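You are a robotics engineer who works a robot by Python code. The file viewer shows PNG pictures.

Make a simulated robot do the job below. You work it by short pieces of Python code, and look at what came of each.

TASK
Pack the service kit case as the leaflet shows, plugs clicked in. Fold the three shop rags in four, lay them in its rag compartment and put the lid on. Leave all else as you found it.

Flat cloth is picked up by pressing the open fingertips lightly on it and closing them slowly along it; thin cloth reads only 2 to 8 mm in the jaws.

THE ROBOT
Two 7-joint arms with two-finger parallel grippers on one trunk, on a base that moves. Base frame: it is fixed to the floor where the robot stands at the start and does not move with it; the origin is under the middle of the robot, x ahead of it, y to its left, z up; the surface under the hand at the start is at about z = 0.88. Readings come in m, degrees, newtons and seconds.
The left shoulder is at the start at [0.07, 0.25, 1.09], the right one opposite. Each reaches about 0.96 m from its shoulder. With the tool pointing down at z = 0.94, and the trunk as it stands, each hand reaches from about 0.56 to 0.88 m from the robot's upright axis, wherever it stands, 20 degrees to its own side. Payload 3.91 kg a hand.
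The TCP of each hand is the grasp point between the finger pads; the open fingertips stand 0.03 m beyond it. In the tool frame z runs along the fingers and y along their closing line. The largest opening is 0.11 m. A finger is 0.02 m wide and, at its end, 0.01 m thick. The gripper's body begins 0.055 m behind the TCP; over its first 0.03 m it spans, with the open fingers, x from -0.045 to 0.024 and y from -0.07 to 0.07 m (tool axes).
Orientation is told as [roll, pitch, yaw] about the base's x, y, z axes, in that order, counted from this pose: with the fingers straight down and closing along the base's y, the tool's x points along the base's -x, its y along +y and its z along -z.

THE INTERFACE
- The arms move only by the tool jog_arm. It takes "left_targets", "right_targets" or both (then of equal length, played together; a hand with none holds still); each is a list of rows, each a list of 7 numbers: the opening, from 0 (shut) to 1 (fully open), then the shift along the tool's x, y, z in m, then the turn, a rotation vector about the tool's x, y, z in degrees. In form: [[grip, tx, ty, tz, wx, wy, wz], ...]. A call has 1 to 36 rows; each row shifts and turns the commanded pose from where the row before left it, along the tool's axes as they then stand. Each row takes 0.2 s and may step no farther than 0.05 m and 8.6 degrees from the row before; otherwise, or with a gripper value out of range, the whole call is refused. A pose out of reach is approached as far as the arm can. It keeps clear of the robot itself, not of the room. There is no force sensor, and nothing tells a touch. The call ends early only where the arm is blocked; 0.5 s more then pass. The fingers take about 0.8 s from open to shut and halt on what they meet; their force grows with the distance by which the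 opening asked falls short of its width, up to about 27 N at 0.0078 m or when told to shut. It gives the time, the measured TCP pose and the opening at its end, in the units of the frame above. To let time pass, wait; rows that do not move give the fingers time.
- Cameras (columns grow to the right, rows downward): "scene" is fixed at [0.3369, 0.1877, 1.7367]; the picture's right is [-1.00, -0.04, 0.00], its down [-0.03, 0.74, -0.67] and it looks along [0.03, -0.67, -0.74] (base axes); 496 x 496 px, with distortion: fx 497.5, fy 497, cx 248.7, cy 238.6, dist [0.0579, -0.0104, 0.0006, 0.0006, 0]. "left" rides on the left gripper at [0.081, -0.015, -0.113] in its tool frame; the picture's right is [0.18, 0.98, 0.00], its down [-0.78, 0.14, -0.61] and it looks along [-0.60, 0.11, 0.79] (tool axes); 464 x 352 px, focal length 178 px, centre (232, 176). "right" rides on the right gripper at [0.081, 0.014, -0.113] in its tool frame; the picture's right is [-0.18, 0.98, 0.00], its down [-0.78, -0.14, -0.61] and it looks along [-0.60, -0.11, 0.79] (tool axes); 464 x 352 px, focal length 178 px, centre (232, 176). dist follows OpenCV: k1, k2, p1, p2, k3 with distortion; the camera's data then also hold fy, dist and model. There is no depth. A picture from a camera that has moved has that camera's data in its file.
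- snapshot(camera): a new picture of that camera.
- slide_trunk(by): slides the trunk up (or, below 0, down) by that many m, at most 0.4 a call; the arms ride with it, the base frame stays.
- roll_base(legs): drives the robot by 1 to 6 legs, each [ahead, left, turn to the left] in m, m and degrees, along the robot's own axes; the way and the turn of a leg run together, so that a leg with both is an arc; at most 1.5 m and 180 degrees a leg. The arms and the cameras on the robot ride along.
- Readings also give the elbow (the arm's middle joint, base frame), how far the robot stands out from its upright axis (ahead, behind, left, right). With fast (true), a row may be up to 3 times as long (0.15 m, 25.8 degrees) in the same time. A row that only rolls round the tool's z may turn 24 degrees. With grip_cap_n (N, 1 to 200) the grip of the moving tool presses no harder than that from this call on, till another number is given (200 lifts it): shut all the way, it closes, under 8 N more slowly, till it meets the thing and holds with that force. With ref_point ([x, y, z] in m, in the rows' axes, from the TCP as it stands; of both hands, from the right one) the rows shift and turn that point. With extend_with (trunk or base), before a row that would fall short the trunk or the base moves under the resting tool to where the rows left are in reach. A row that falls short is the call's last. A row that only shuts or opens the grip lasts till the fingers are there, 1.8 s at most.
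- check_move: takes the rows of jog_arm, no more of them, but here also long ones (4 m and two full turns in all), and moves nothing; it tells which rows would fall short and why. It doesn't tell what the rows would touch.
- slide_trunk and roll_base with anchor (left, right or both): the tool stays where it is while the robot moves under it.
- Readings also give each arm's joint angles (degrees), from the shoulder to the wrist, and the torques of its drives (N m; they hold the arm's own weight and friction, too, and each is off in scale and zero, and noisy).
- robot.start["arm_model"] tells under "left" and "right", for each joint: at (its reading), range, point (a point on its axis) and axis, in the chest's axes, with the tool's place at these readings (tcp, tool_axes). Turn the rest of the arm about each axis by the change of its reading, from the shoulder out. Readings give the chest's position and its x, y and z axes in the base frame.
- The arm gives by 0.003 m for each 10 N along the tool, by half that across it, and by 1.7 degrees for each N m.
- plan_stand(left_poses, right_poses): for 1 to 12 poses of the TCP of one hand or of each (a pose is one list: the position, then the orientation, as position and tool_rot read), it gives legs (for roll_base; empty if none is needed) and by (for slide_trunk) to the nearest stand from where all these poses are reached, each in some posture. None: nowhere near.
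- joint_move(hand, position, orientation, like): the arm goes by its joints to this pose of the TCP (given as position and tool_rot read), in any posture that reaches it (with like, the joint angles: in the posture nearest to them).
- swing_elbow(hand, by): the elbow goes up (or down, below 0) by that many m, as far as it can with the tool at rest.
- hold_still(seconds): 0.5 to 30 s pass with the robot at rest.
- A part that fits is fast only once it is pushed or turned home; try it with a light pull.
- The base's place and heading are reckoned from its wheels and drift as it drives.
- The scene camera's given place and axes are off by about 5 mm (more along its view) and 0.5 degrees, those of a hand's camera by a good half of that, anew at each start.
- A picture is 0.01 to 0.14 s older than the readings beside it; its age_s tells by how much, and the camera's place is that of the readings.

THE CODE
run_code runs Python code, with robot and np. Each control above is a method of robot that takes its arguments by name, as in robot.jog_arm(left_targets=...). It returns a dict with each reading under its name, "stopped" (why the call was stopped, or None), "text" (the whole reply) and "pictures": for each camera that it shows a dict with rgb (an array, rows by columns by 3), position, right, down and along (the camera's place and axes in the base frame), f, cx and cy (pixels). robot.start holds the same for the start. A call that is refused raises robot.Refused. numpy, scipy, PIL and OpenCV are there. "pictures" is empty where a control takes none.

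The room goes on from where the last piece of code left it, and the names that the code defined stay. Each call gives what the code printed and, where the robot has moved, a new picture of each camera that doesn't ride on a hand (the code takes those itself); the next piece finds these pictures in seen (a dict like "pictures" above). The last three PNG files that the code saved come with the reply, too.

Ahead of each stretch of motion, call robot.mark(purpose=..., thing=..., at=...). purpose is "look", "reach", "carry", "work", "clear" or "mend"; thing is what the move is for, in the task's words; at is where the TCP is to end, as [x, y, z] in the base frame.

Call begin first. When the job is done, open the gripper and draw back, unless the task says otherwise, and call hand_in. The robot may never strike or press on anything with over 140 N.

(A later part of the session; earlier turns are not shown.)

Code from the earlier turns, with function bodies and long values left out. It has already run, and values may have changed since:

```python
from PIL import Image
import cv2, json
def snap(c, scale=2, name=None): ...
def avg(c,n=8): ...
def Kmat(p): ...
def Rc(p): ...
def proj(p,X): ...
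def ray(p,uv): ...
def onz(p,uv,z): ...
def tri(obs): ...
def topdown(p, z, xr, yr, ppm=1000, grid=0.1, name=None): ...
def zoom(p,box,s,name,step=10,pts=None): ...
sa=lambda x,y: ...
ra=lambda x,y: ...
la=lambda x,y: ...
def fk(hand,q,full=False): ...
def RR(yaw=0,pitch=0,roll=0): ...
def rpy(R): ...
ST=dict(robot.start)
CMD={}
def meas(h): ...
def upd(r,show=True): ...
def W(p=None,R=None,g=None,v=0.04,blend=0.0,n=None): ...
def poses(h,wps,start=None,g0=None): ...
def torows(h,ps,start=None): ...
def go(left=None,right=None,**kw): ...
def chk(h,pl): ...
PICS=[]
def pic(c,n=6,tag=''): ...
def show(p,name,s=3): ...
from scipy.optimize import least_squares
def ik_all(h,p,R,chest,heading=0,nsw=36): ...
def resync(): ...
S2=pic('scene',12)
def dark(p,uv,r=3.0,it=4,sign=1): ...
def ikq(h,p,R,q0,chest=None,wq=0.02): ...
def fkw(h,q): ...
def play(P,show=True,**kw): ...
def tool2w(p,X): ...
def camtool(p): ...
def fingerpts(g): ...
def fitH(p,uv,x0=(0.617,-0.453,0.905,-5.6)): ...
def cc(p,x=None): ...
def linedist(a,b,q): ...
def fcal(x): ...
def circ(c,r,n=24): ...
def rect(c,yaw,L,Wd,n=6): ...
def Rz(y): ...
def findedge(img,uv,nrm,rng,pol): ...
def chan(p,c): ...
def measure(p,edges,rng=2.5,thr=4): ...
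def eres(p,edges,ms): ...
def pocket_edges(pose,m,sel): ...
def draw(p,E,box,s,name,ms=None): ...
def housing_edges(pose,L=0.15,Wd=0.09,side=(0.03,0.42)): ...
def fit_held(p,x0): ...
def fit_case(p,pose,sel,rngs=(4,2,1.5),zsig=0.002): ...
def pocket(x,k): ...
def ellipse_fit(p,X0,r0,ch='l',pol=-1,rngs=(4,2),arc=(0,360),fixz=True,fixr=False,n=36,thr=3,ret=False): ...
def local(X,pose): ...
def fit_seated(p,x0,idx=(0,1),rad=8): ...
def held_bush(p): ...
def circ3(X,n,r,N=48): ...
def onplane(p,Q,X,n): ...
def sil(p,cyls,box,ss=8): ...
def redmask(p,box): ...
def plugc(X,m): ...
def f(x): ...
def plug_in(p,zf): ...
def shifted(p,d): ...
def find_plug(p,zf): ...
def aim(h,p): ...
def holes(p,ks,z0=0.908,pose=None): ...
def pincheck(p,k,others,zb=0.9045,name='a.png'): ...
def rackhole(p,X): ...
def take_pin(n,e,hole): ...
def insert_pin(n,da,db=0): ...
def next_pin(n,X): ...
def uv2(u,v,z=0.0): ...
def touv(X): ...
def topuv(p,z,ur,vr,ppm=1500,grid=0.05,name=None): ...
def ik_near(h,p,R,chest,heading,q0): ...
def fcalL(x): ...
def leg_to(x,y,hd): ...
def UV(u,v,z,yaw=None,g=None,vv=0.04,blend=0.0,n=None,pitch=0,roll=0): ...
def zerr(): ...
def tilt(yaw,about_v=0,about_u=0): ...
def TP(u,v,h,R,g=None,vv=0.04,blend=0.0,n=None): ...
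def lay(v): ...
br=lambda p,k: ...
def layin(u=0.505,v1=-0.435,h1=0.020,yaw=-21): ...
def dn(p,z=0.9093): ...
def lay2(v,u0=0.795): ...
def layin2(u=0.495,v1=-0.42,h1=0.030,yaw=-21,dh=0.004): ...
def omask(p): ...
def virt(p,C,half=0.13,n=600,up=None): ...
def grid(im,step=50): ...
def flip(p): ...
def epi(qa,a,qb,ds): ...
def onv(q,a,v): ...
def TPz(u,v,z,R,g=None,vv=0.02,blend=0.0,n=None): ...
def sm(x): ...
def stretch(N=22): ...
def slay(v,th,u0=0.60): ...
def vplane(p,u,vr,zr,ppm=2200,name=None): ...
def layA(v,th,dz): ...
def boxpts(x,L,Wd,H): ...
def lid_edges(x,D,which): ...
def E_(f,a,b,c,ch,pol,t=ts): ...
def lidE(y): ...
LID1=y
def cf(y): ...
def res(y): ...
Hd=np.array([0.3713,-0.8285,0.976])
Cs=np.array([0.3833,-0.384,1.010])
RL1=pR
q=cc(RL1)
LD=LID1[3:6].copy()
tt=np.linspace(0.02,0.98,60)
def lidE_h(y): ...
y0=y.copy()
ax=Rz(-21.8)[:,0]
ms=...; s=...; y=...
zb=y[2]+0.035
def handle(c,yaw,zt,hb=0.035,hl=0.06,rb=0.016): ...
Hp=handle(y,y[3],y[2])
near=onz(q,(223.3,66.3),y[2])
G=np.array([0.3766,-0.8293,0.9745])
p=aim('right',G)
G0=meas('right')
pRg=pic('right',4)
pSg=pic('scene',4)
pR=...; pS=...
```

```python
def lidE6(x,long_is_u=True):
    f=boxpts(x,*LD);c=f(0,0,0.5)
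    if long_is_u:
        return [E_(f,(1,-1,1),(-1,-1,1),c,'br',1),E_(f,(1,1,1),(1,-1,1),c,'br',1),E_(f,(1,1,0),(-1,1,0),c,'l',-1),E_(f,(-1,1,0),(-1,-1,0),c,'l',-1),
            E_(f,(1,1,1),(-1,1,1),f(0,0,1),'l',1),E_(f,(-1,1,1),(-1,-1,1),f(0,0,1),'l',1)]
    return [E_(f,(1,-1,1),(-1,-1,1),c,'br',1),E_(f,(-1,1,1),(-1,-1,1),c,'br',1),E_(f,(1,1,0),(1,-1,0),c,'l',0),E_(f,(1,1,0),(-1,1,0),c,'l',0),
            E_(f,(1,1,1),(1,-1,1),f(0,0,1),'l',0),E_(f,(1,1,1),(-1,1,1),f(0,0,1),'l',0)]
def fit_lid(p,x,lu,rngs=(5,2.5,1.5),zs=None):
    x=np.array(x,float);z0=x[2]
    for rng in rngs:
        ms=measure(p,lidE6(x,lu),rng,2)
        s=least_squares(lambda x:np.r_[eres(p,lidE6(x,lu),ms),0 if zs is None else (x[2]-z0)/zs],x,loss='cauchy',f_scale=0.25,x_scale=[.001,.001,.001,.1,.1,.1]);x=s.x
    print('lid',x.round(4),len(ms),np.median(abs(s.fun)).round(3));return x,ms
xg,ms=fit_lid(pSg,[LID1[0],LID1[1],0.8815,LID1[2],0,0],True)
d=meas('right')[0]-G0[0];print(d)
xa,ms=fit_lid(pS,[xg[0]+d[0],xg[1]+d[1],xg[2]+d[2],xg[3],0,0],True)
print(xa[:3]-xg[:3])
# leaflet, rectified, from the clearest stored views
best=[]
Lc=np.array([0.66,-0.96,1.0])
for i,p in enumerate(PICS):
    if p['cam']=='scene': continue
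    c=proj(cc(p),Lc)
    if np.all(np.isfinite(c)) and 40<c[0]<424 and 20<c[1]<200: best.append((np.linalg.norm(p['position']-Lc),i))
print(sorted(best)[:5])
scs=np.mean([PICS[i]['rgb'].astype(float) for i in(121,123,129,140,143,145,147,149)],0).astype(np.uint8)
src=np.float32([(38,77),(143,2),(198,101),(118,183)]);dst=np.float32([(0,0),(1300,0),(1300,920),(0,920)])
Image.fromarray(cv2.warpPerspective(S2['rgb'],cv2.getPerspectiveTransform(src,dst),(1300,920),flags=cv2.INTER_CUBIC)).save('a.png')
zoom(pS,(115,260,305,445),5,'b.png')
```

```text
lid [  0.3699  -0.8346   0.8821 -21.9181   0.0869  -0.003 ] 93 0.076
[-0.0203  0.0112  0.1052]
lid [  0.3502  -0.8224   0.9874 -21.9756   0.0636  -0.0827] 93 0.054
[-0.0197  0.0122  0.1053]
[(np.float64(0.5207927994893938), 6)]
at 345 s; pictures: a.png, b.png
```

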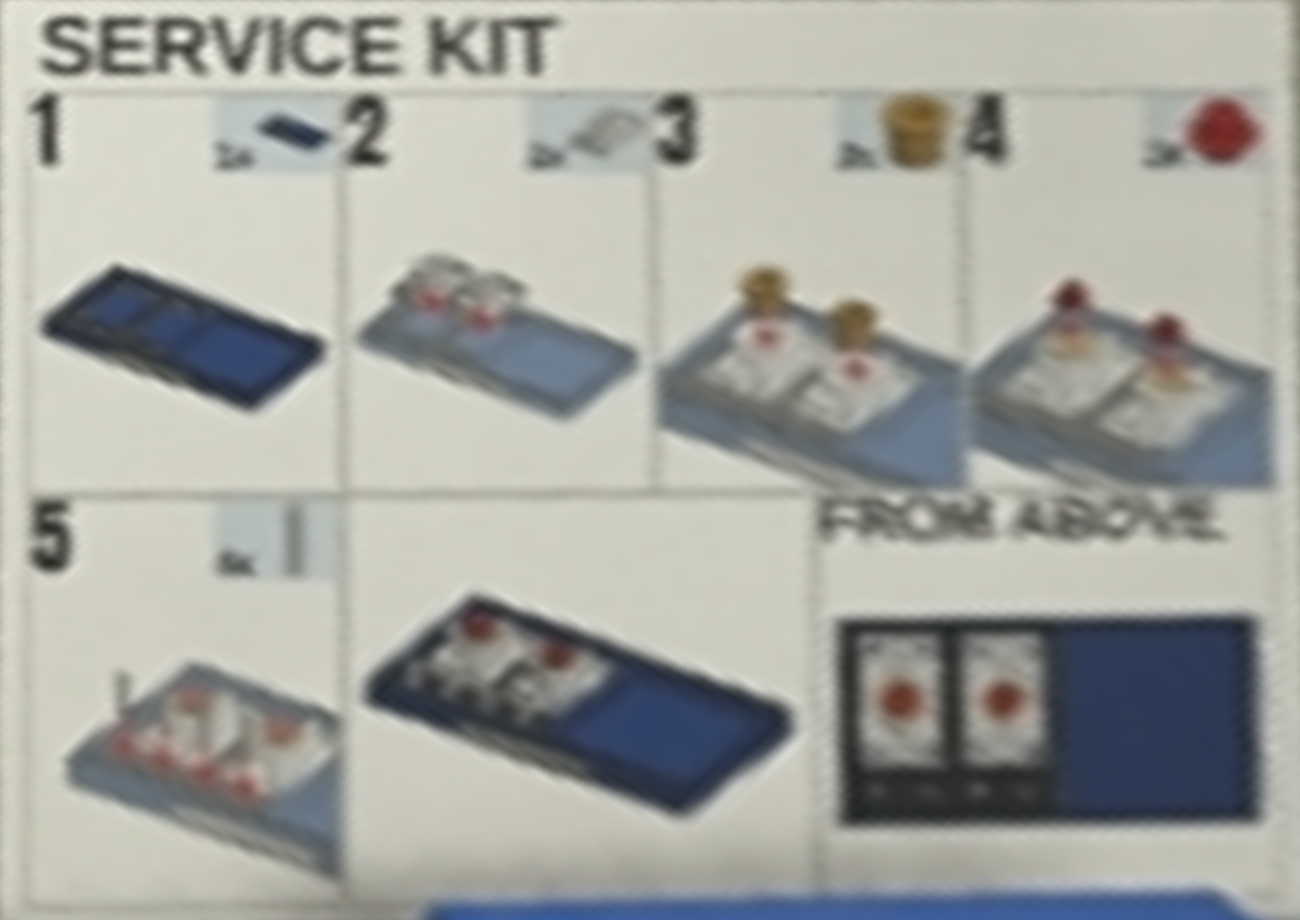

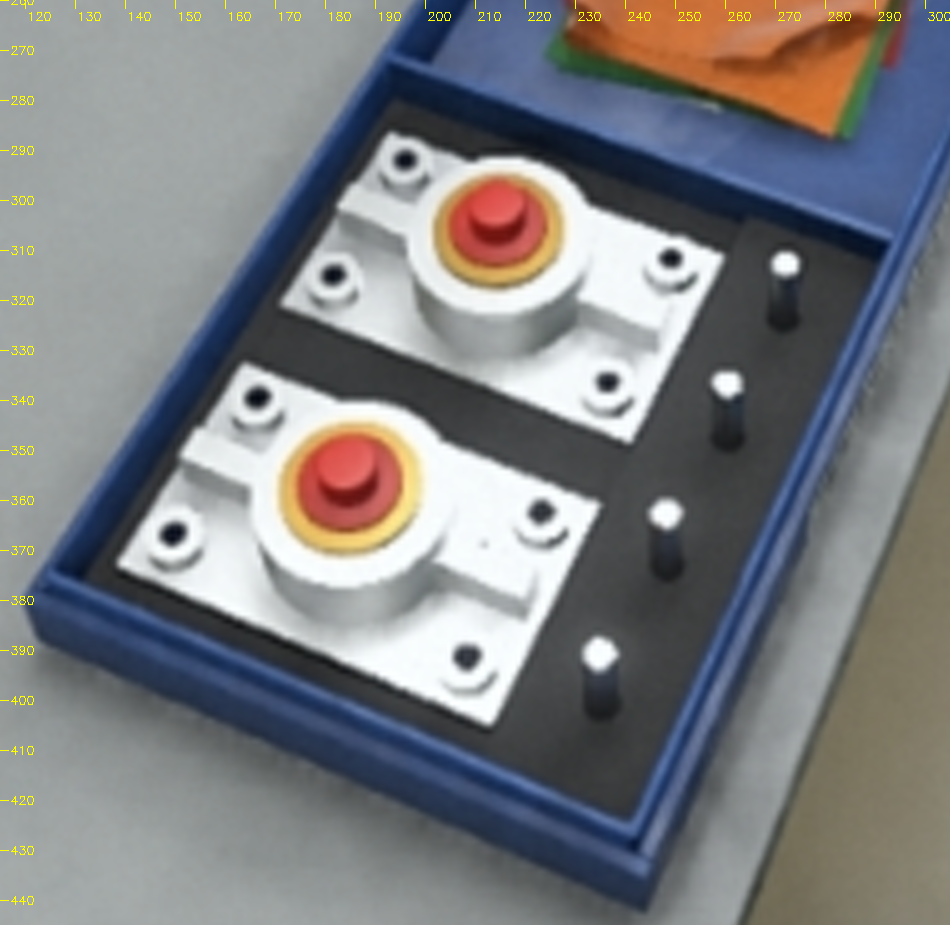

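```python
pSc=pic('scene',10)
def caseE(y):
    cx,cy,yaw,L,Wd,hs,ins,hl=y
    f=boxpts([cx,cy,0.8815,yaw],L,Wd,hs);g=boxpts([cx,cy,0.8815,yaw],L-2*ins,Wd-2*ins,hl);c=f(0,0,0.5)
    return [E_(f,(1,1,0),(1,-1,0),c,'br',1),E_(f,(1,1,0),(-1,1,0),c,'br',1),
            E_(f,(1,-1,1),(-1,-1,1),c,'br',1),E_(f,(1,-1,0),(1,-1,1),c,'br',1,np.linspace(.25,.75,4)),E_(f,(-1,1,0),(-1,1,1),c,'br',1,np.linspace(.25,.75,3)),
            E_(g,(-1,1,1),(-1,-1,1),c,'br',1),E_(f,(1,1,1),(1,-1,1),f(0,0,1),'l',1)]
y=np.array([0.3823,-0.390,69.05,0.489,0.241,0.034,0.005,0.045])
draw(pSc,caseE(y),(110,190,345,450),4.5,'a.png',measure(pSc,caseE(y),2,2))
im=zoom(pSc,(110,355,170,410),16,None);im2=zoom(pSc,(215,400,275,455),16,None);im3=zoom(pSc,(290,205,350,260),16,None);im4=zoom(pSc,(210,185,270,240),16,None)
Image.fromarray(cv2.resize(np.clip((np.vstack([np.hstack([im4,im3]),np.hstack([im,im2])])/255.)**0.7*255,0,255).astype(np.uint8),None,fx=0.65,fy=0.65)).save('b.png')
```

```text
at 345 s; pictures: a.png, b.png
```

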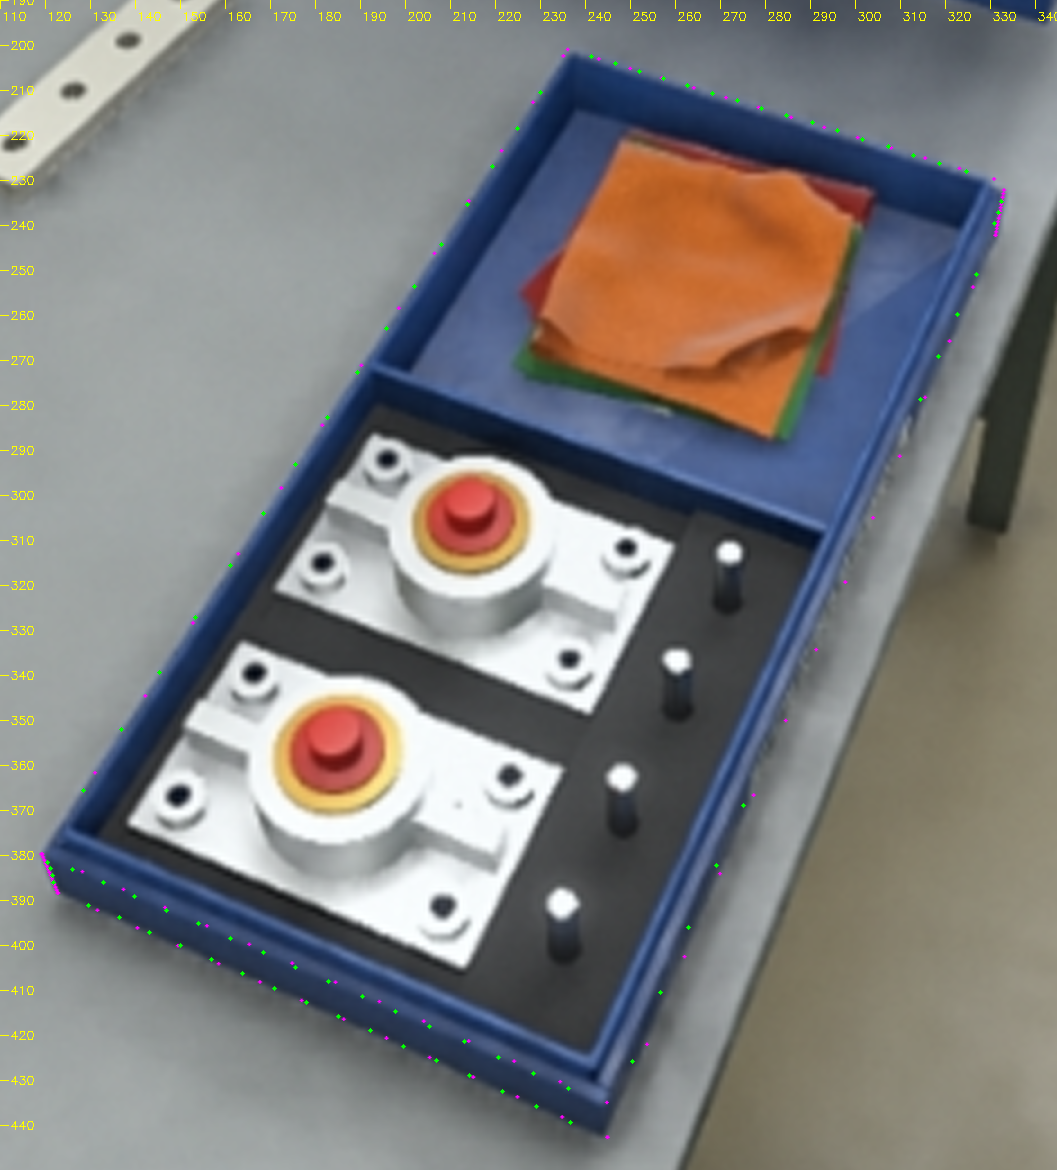

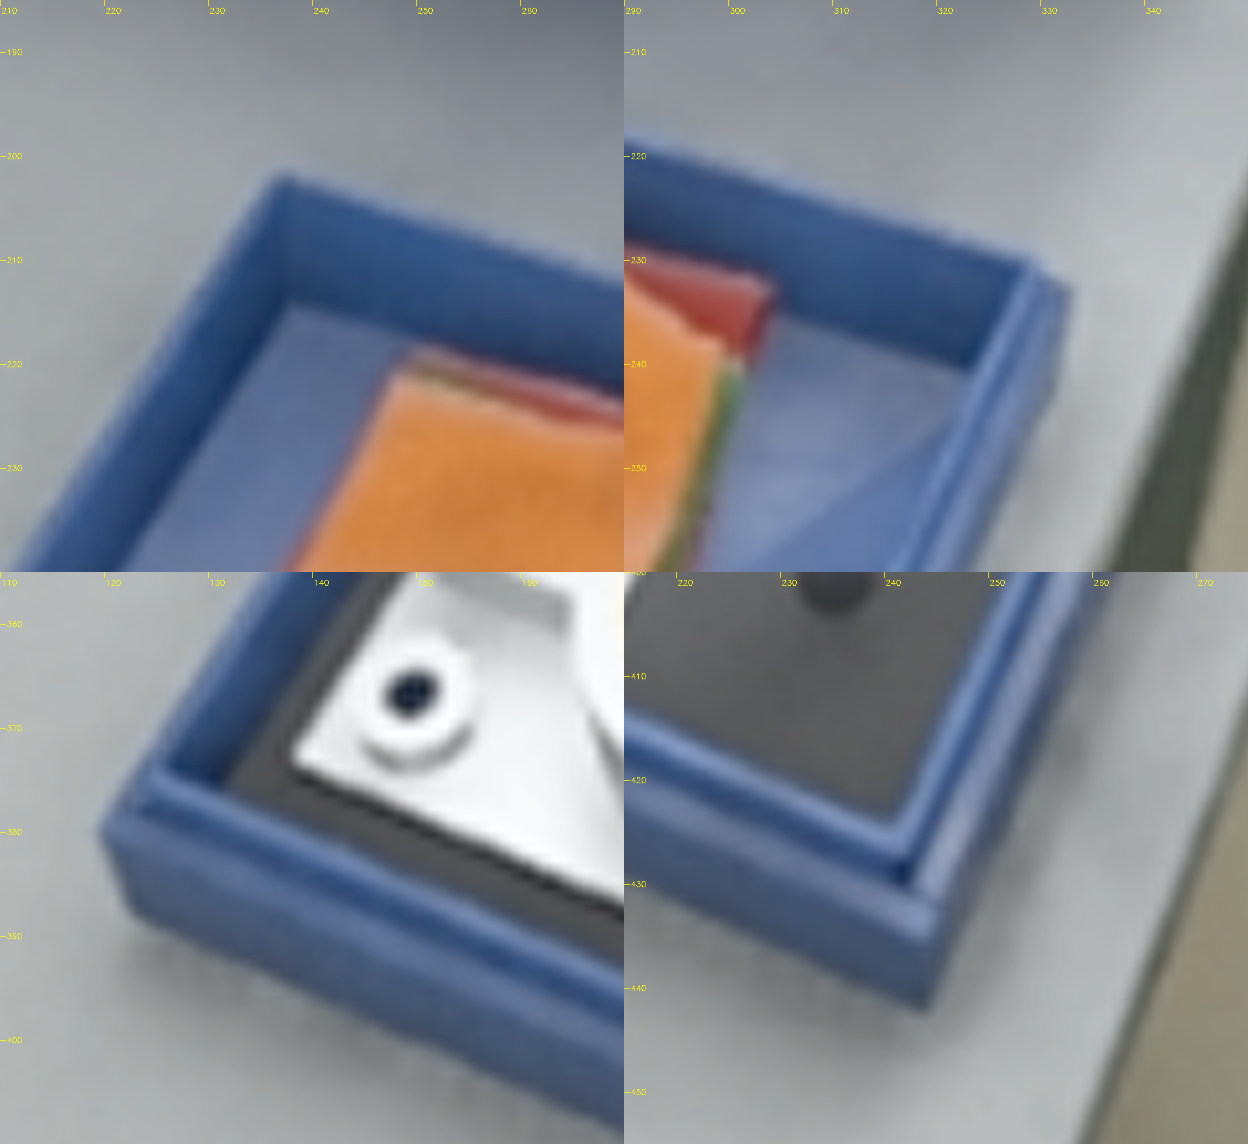

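```python
def caseE(y):
    cx,cy,yaw,L,Wd,hs,ins,hl=y
    f=boxpts([cx,cy,0.8815,yaw],L,Wd,hs);g=boxpts([cx,cy,0.8815,yaw],L-2*ins,Wd-2*ins,hl);c=f(0,0,0.5)
    return [E_(f,(1,1,0),(1,-1,0),c,'l',-1),E_(f,(1,1,0),(-1,1,0),c,'l',-1,np.r_[np.linspace(.03,.22,8),np.linspace(.8,.97,8)]),
            E_(f,(1,-1,1),(-1,-1,1),c,'l',-1,np.linspace(.02,.4,12)),E_(f,(1,-1,0),(1,-1,1),c,'l',-1,np.linspace(.25,.75,4)),E_(f,(-1,1,0),(-1,1,1),c,'l',-1,np.linspace(.25,.75,3)),
            E_(g,(-1,1,1),(-1,-1,1),c,'br',1),E_(f,(1,1,1),(1,-1,1),f(0,0,1),'l',1)]
y=np.array([0.3823,-0.390,69.05,0.489,0.241,0.034,0.005,0.045]);pr=y.copy()
for rng in(2,1.5):
    ms=measure(pSc,caseE(y),rng,2)
    s=least_squares(lambda y:np.r_[eres(pSc,caseE(y),ms),(y[3:5]-LD[:2])/0.002,(y[6]-0.006)/0.002,(y[7]-0.045)/0.002],y,loss='soft_l1',f_scale=0.3,x_scale=[.001,.001,.1,.001,.001,.001,.001,.001]);y=s.x
print('case',y.round(4),len(ms),np.median(abs(s.fun)));CY=y
# carry
t,R=meas('right');offs=xa[:3]-t;print('lid bottom centre - TCP',offs.round(4),'yaw diff',xa[3]-ST['right_tool_rot'][2])
yawT=CY[2]-(xa[3]-ST['right_tool_rot'][2])
tgt=np.array([CY[0]+0.002,CY[1]+0.006,0.9655-offs[2]])
wp=[W([0.345,-0.64,1.088],RR(18),None,0.035,0.08),W([tgt[0]-0.003,tgt[1]-0.02,1.082],RR(yawT-3),None,0.035,0.02),W(tgt,RR(yawT),None,0.015)]
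r=chk('right',[(w['p'],w['R']) for w in wp]);print(tgt,yawT)
if 'every row' in r['text']:
    go(right=wp)
    pS=pic('scene',6);pR=pic('right',4)
    show(pS,'b.png',2);show(pR,'a.png',2)
```

```text
case [ 0.3821 -0.39   68.8127  0.4899  0.2405  0.0323  0.0059  0.0451] 80 0.06733267150810118
lid bottom centre - TCP [-0.0059 -0.0049 -0.0924] yaw diff 0.22444929827070226
every row is in reach
[ 0.3841 -0.384   1.0579] 68.58827076164376
t 348.4
  right [0.3844, -0.3838, 1.0576] [0.3, -0.1, 68.3] gap 0.0136 q [87.1, 64.4, -84.6, 132.5, 91.0, -92.8, -20.1] 
    err mm [ 0.3  0.2 -0.3] [ 0.2   0.24 -0.29] tq [23.54, 1.5, 8.76, 0.64, -0.11, 0.01, -0.06]
  > right joints allow a turn about the tool's z of: [190.0, -150.0]
at 348 s; pictures: scene, b.png, a.png
```

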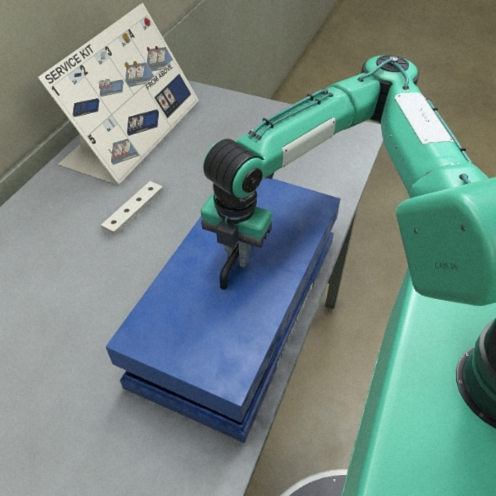

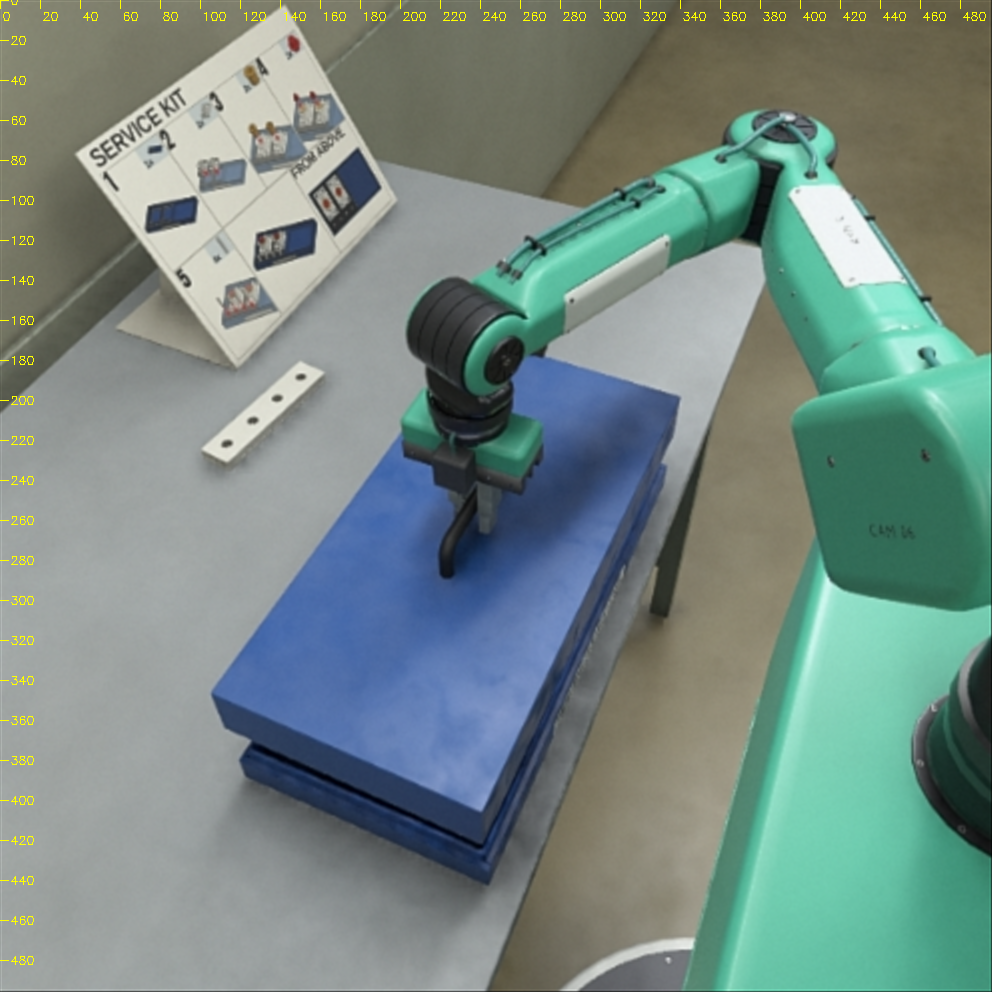

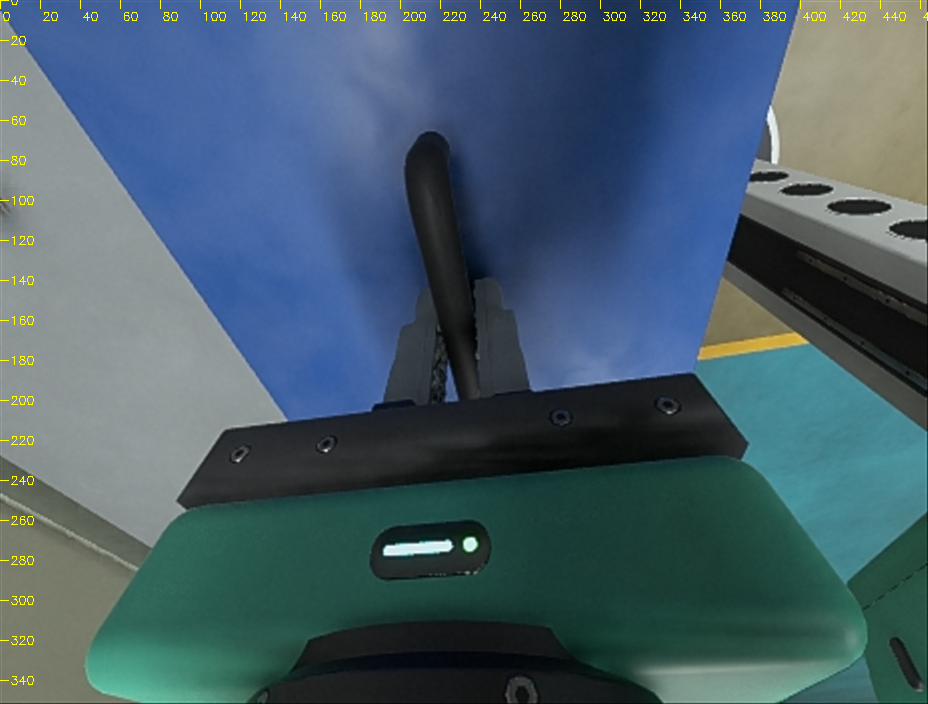

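```python
def lidE6(x,lu=False):
    f=boxpts(x,*LD);c=f(0,0,0.5)
    return [E_(f,(1,-1,1),(-1,-1,1),c,'l',-1,np.linspace(.02,.55,16)),E_(f,(-1,1,1),(-1,-1,1),c,'l',-1,np.linspace(.04,.55,12)),
            E_(f,(1,1,0),(1,-1,0),c,'l',1,np.linspace(.04,.8,14)),E_(f,(1,1,1),(1,-1,1),f(0,0,1),'l',1),E_(f,(1,1,1),(-1,1,1),f(0,0,1),'l',1,np.r_[np.linspace(.02,.4,12),np.linspace(.8,.97,6)]),
            E_(f,(1,-1,0),(1,-1,1),c,'l',-1,np.linspace(.2,.8,6)),E_(f,(-1,1,0),(-1,1,1),c,'l',-1,np.linspace(.25,.8,4))]
x0=[CY[0],CY[1],0.965,CY[2],0,0]
xh,ms=fit_lid(pS,x0,False,(4,2,1.5))
xh2,ms=fit_lid(pS,[xh[0],xh[1],0.965,xh[3],0,0],False,(2,1.5),zs=0.0005)
draw(pS,lidE6(xh),(95,170,350,450),4.3,'a.png',ms)
for x in(xh,xh2): print('offset mm',((x[:2]-CY[:2])*1000).round(1),'yaw',(x[3]-CY[2]).round(2),'tilt',x[4:].round(2))
```

```text
lid [ 0.3837 -0.3928  0.9628 68.2068 -0.0357  0.068 ] 86 0.074
lid [ 0.3837 -0.3927  0.9629 68.2095 -0.0489  0.0873] 86 0.082
offset mm [ 1.6 -2.8] yaw -0.61 tilt [-0.04  0.07]
offset mm [ 1.6 -2.7] yaw -0.6 tilt [-0.05  0.09]
at 348 s; pictures: a.png
```

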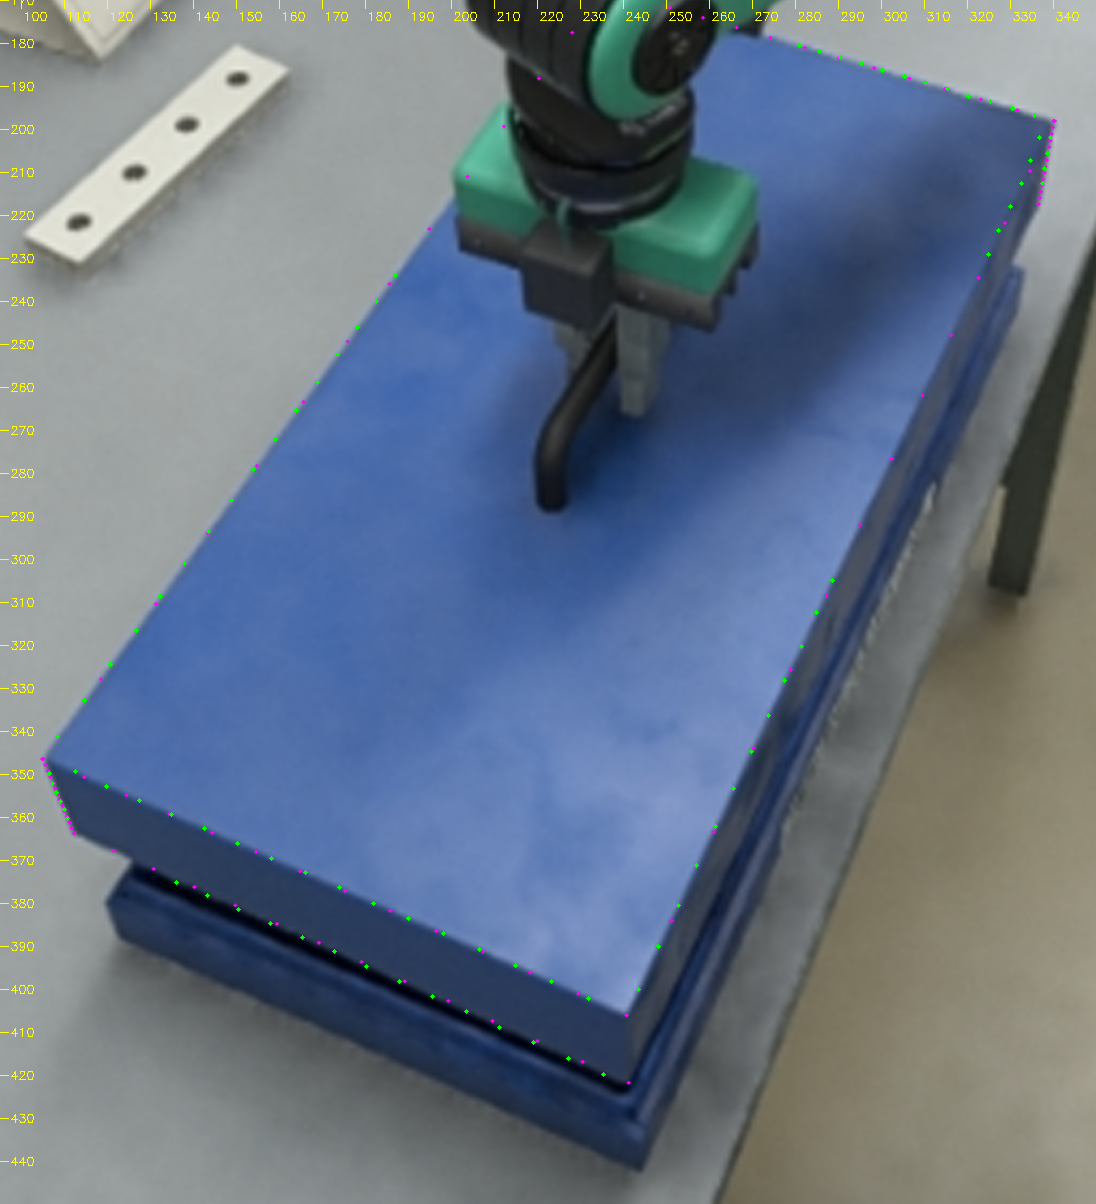

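```python
p,R=CMD['right']
go(right=[W(p+[-0.0015,0.0023,-0.012],Rz(0.6)@R,None,0.012,0.004),W(p+[-0.0015,0.0023,-0.033],None,None,0.011)])
pS=pic('scene',8)
xh,ms=fit_lid(pS,[CY[0],CY[1],0.930,CY[2],0,0],False,(2.5,1.5,1.2))
print('offset mm',((xh[:2]-CY[:2])*1000).round(1),'yaw',(xh[3]-CY[2]).round(2),'tilt',xh[4:].round(2))
zoom(pS,(95,170,350,450),4.3,'a.png')
```

```text
t 350.0
  right [0.3818, -0.3812, 1.0248] [0.4, -0.2, 68.8] gap 0.0136 q [83.3, 64.4, -86.6, 132.9, 86.4, -90.0, -20.3] 
    err mm [-0.8  0.5 -0.1] [ 0.33  0.3  -0.39] tq [24.35, 2.31, 9.03, 2.23, -0.04, -0.11, -0.02]
  > right joints allow a turn about the tool's z of: [190.0, -150.0]
lid [ 0.3814 -0.3905  0.9293 68.698  -0.062   0.2422] 84 0.065
offset mm [-0.7 -0.5] yaw -0.11 tilt [-0.06  0.24]
at 350 s; pictures: scene, a.png
```

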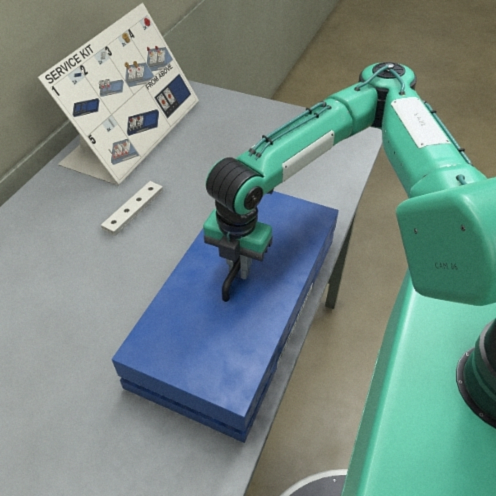

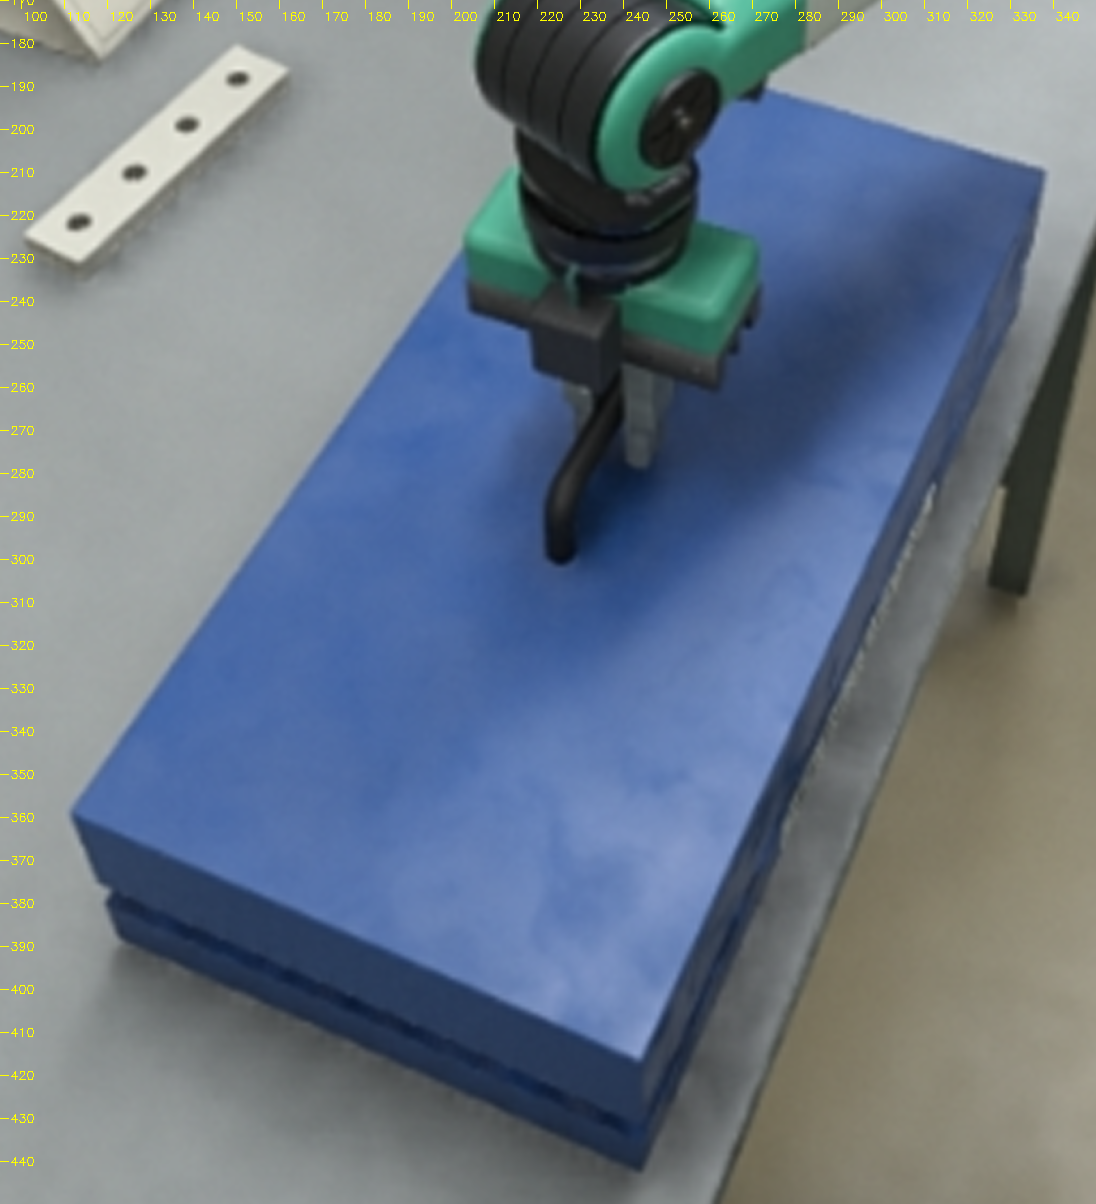

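```python
p,R=CMD['right'];z_before=meas('right')[0][2]
robot.mark(purpose='work',thing='lid (press it home)',at=list(p+[0,0,-0.016]))
go(right=[W(p+[0.0007,0.0004,-0.004],Rz(0.1)@R,None,0.004),W(p+[0.0007,0.0004,-0.018],None,None,0.004)])
print('went down mm',round((z_before-meas('right')[0][2])*1000,1),zerr())
pS=pic('scene',8)
def lidE7(x):
    E=lidE6(x);return E[:2]+E[3:]
def fit_lid2(p,x,rngs=(2.5,1.5,1.2)):
    x=np.array(x,float)
    for rng in rngs:
        ms=measure(p,lidE7(x),rng,2);s=least_squares(lambda x:eres(p,lidE7(x),ms),x,loss='cauchy',f_scale=0.25,x_scale=[.001,.001,.001,.1,.1,.1]);x=s.x
    print('lid',x.round(4),len(ms),np.median(abs(s.fun)).round(3),'offset mm',((x[:2]-CY[:2])*1000).round(1),'yaw',(x[3]-CY[2]).round(2));return x
xs=fit_lid2(pS,[CY[0],CY[1],0.9293-(z_before-meas('right')[0][2]),CY[2],0,0])
zoom(pS,(95,170,350,450),4.3,'a.png')
```

```text
t 351.4
  right [0.3832, -0.3808, 1.0081] [0.4, 0.0, 68.9] gap 0.0136 q [81.5, 63.9, -87.6, 132.5, 83.8, -88.7, -20.3] 
    err mm [-0.1  0.5  1.2] [ 0.14  0.37 -0.39] tq [22.21, 2.01, 8.87, 2.04, -0.15, -0.02, 0.02]
  > right joints allow a turn about the tool's z of: [190.0, -150.0]
went down mm 16.7 {'left': 0.3, 'right': 1.2}
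lid [ 0.3822 -0.391   0.913  68.711   0.161   0.151 ] 70 0.041 offset mm [ 0.2 -1. ] yaw -0.1
at 351 s; pictures: scene, a.png
```

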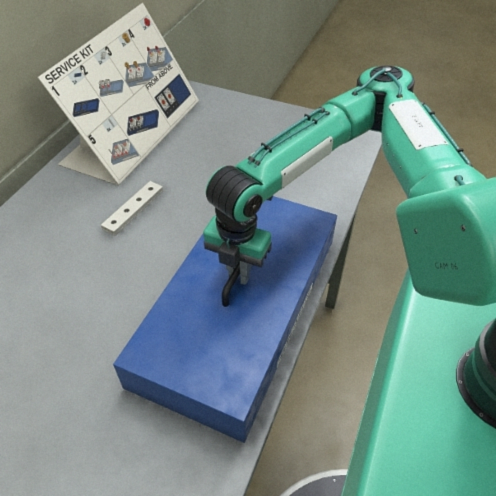

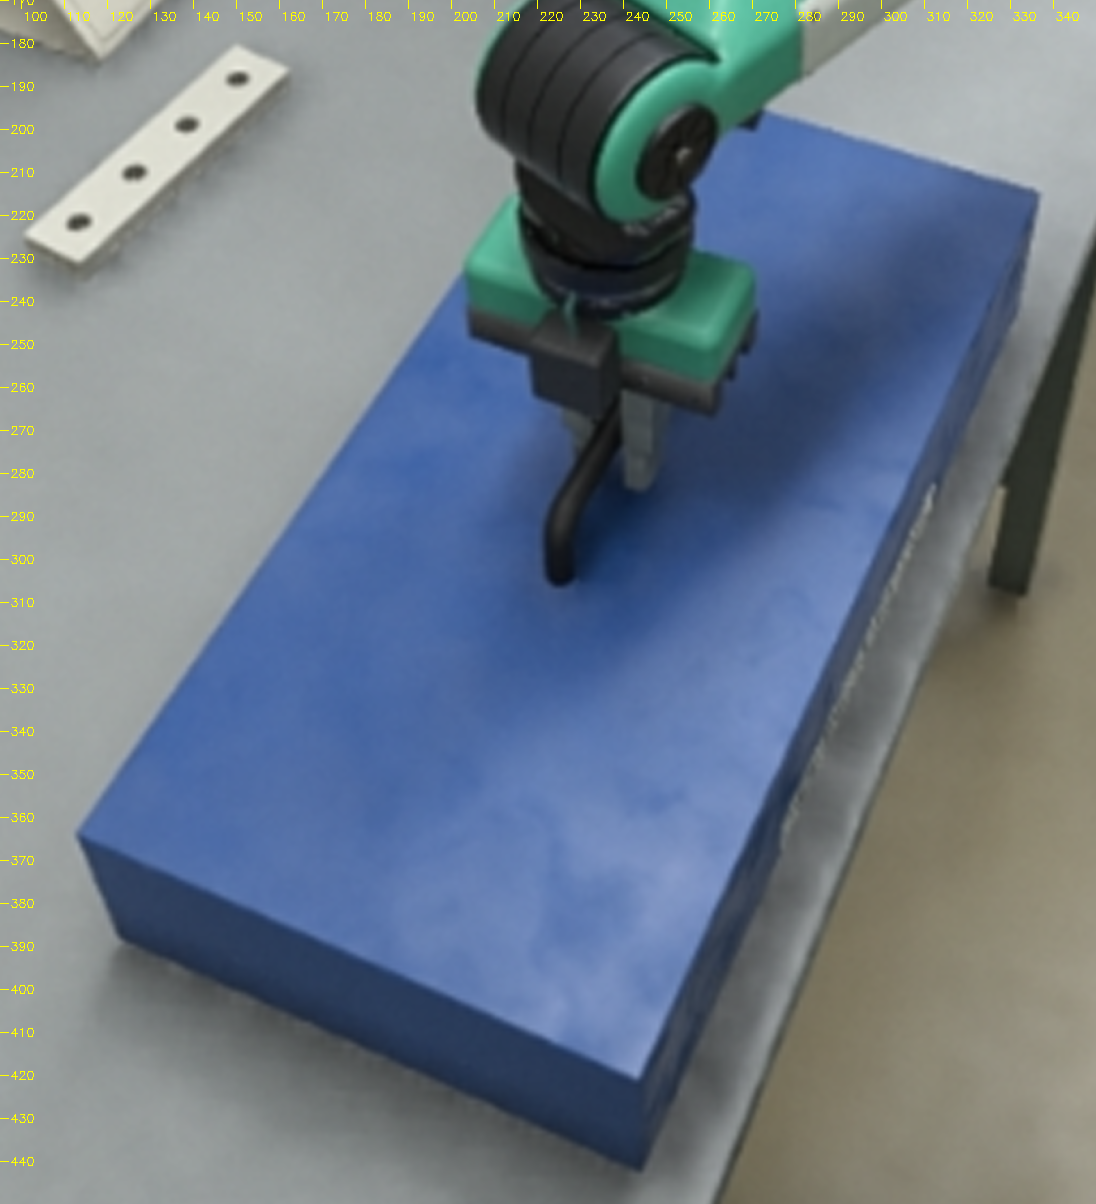

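```python
p,R=CMD['right'];z_seat=meas('right')[0][2]
go(right=[W(p+[0,0,-0.010],None,None,0.004),W(n=1)])
print('further mm',round((z_seat-meas('right')[0][2])*1000,1),zerr())
pS=pic('scene',6);pR=pic('right',3)
xs2=fit_lid2(pS,xs)
a=pRg['rgb'][40:180,180:280].astype(float);b=pR['rgb'][40:180,180:280].astype(float)
Image.fromarray(np.hstack([zoom(pRg,(170,40,290,200),5,None),zoom(pR,(170,40,290,200),5,None)])).save('a.png')
```

```text
t 352.3
  right [0.3831, -0.3807, 1.0079] [-0.2, -0.1, 69.0] gap 0.0136 q [81.1, 64.1, -87.5, 132.4, 83.2, -88.3, -20.7] 
    err mm [-0.2  0.6 11. ] [ 0.02 -0.22 -0.29] tq [8.9, 1.58, 1.08, 1.98, 0.47, 0.24, -0.17]
  > right joints allow a turn about the tool's z of: [190.0, -150.0]
further mm 0.2 {'left': 0.2, 'right': 11.0}
lid [ 0.382  -0.3909  0.9122 68.7444  0.3545  0.1601] 71 0.05 offset mm [-0.  -0.9] yaw -0.07
at 352 s; pictures: scene, a.png
```

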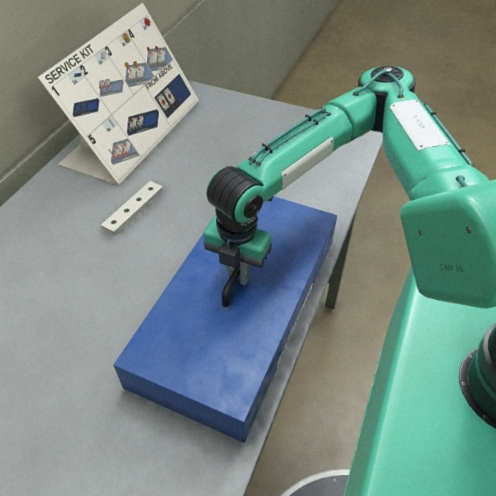

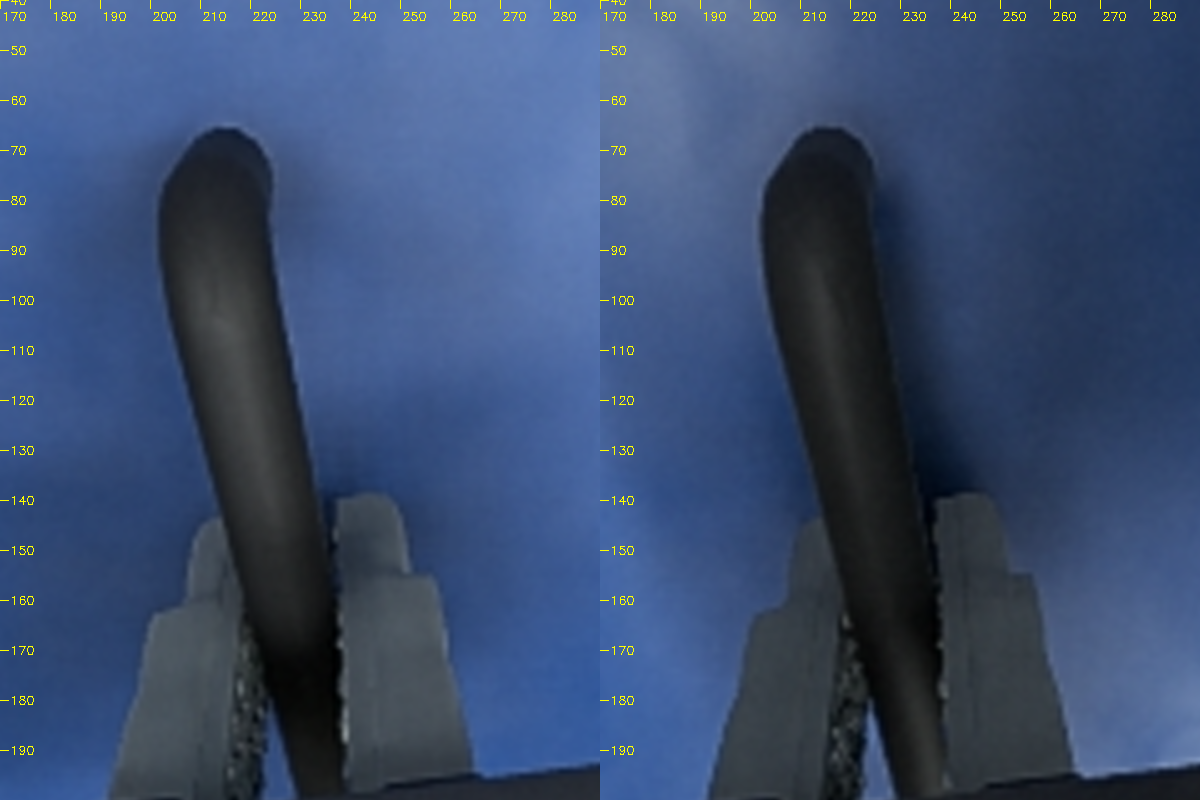

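```python
p,R=CMD['right'];z_home=meas('right')[0][2]
robot.mark(purpose='work',thing='lid (light pull to check the fit)',at=[p[0],p[1],z_home+0.003])
go(right=[W([p[0],p[1],z_home+0.0032],None,None,0.006),W(n=1)])
print('rose mm',round((meas('right')[0][2]-z_home)*1000,1),zerr())
pS=pic('scene',6);xs3=fit_lid2(pS,xs)
zoom(pS,(100,340,280,450),6,'a.png')
```

```text
t 353.5
  right [0.3829, -0.3808, 1.0112] [0.1, 0.0, 69.1] gap 0.0136 q [83.3, 64.1, -88.7, 132.8, 84.5, -88.4, -20.3] 
    err mm [-0.4  0.5  0.1] [ 0.04  0.09 -0.19] tq [23.69, 1.34, 8.8, 1.85, -0.12, -0.09, -0.04]
  > right joints allow a turn about the tool's z of: [190.0, -150.0]
rose mm 3.3 {'left': 0.6, 'right': 0.1}
lid [ 0.3818 -0.3911  0.9162 68.7436  0.3382  0.1447] 70 0.043 offset mm [-0.2 -1.1] yaw -0.07
at 354 s; pictures: scene, a.png
```

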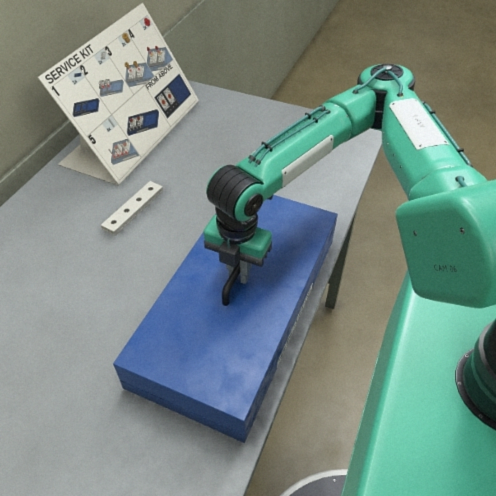

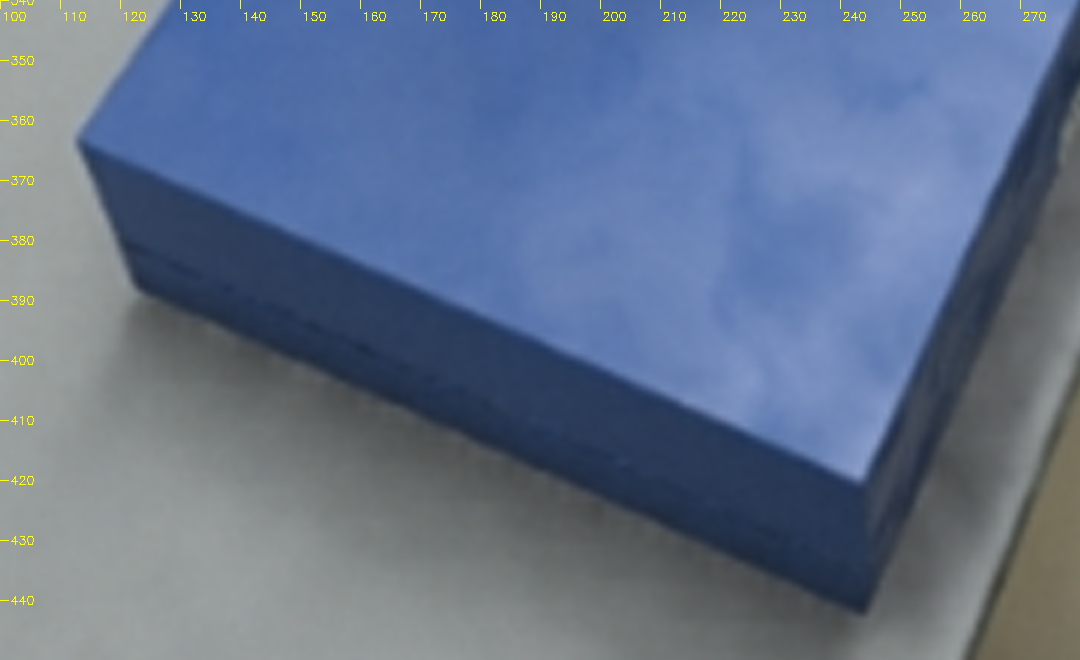

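```python
p,R=CMD['right']
robot.mark(purpose='work',thing='lid (press it home)',at=[p[0],p[1],z_home])
go(right=[W([p[0],p[1]+0.0005,z_home-0.0135],None,None,0.005),W(n=1)])
print('vs first press mm',round((meas('right')[0][2]-z_home)*1000,1),zerr())
pS=pic('scene',4);xs4=fit_lid2(pS,xs)
pe=uv2(0.50,-0.25,1.14)
r=chk('right',[(np.array([p[0],p[1],1.07]),R),(pe,R)])
```

```text
t 354.8
  right [0.3828, -0.3805, 1.005] [-0.3, -0.1, 68.9] gap 0.0136 q [82.2, 64.1, -88.9, 132.4, 83.2, -87.6, -20.4] 
    err mm [-0.5  0.3 10.6] [-0.01 -0.32 -0.39] tq [10.69, -0.2, 2.15, 0.79, -0.49, 0.78, -0.18]
  > right joints allow a turn about the tool's z of: [190.0, -150.0]
vs first press mm -2.9 {'left': 0.1, 'right': 10.6}
lid [ 0.3816 -0.3909  0.9123 68.7706  0.3484  0.1242] 70 0.045 offset mm [-0.5 -0.9] yaw -0.04
every row is in reach
at 355 s; pictures: scene
```

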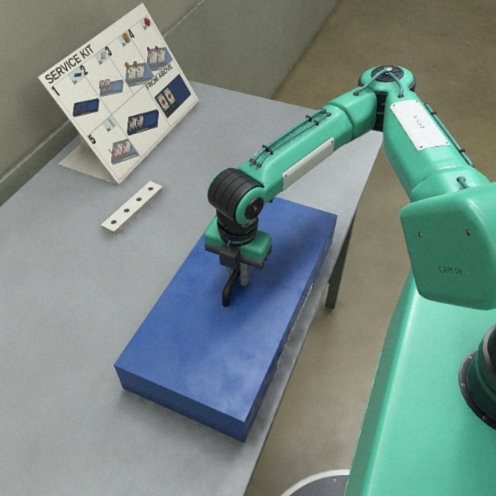

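```python
p,R=CMD['right'];zm=meas('right')[0][2]
robot.mark(purpose='clear',thing='lid',at=list(pe))
go(right=[W([p[0],p[1],zm-0.001],None,None,0.006),W(g=0.4,n=2),W([p[0],p[1],1.075],None,0.6,0.025,0.02),W(pe,R,1.0,0.03)])
pS=pic('scene',8);pR=pic('right',4);pL=pic('left',4)
xf=fit_lid2(pS,xs)
show(pS,'a.png',2);show(pR,'b.png',2)
Image.fromarray(np.hstack([zoom(S2,(20,0,220,250),3,None,0),zoom(pS,(20,0,220,250),3,None,0)])).save('c.png')
print(ST['left_finger_gap'],ST['right_finger_gap'])
```

```text
t 358.0
  right [0.3834, -0.406, 1.1402] [0.0, 0.0, 69.4] gap 0.1097 q [94.8, 65.9, -78.6, 129.2, 101.5, -100.8, -24.6] 
    err mm [-0.9 -0.1  0.2] [0.   0.   0.11] tq [19.97, -1.51, 6.74, -0.73, -0.13, -0.1, -0.02]
  > right joints allow a turn about the tool's z of: [200.0, -140.0]
lid [ 0.382  -0.3911  0.9121 68.7661  0.3777  0.1478] 71 0.05 offset mm [-0.1 -1.1] yaw -0.05
0.0505 0.1097
at 358 s; pictures: scene, a.png, b.png, c.png
```

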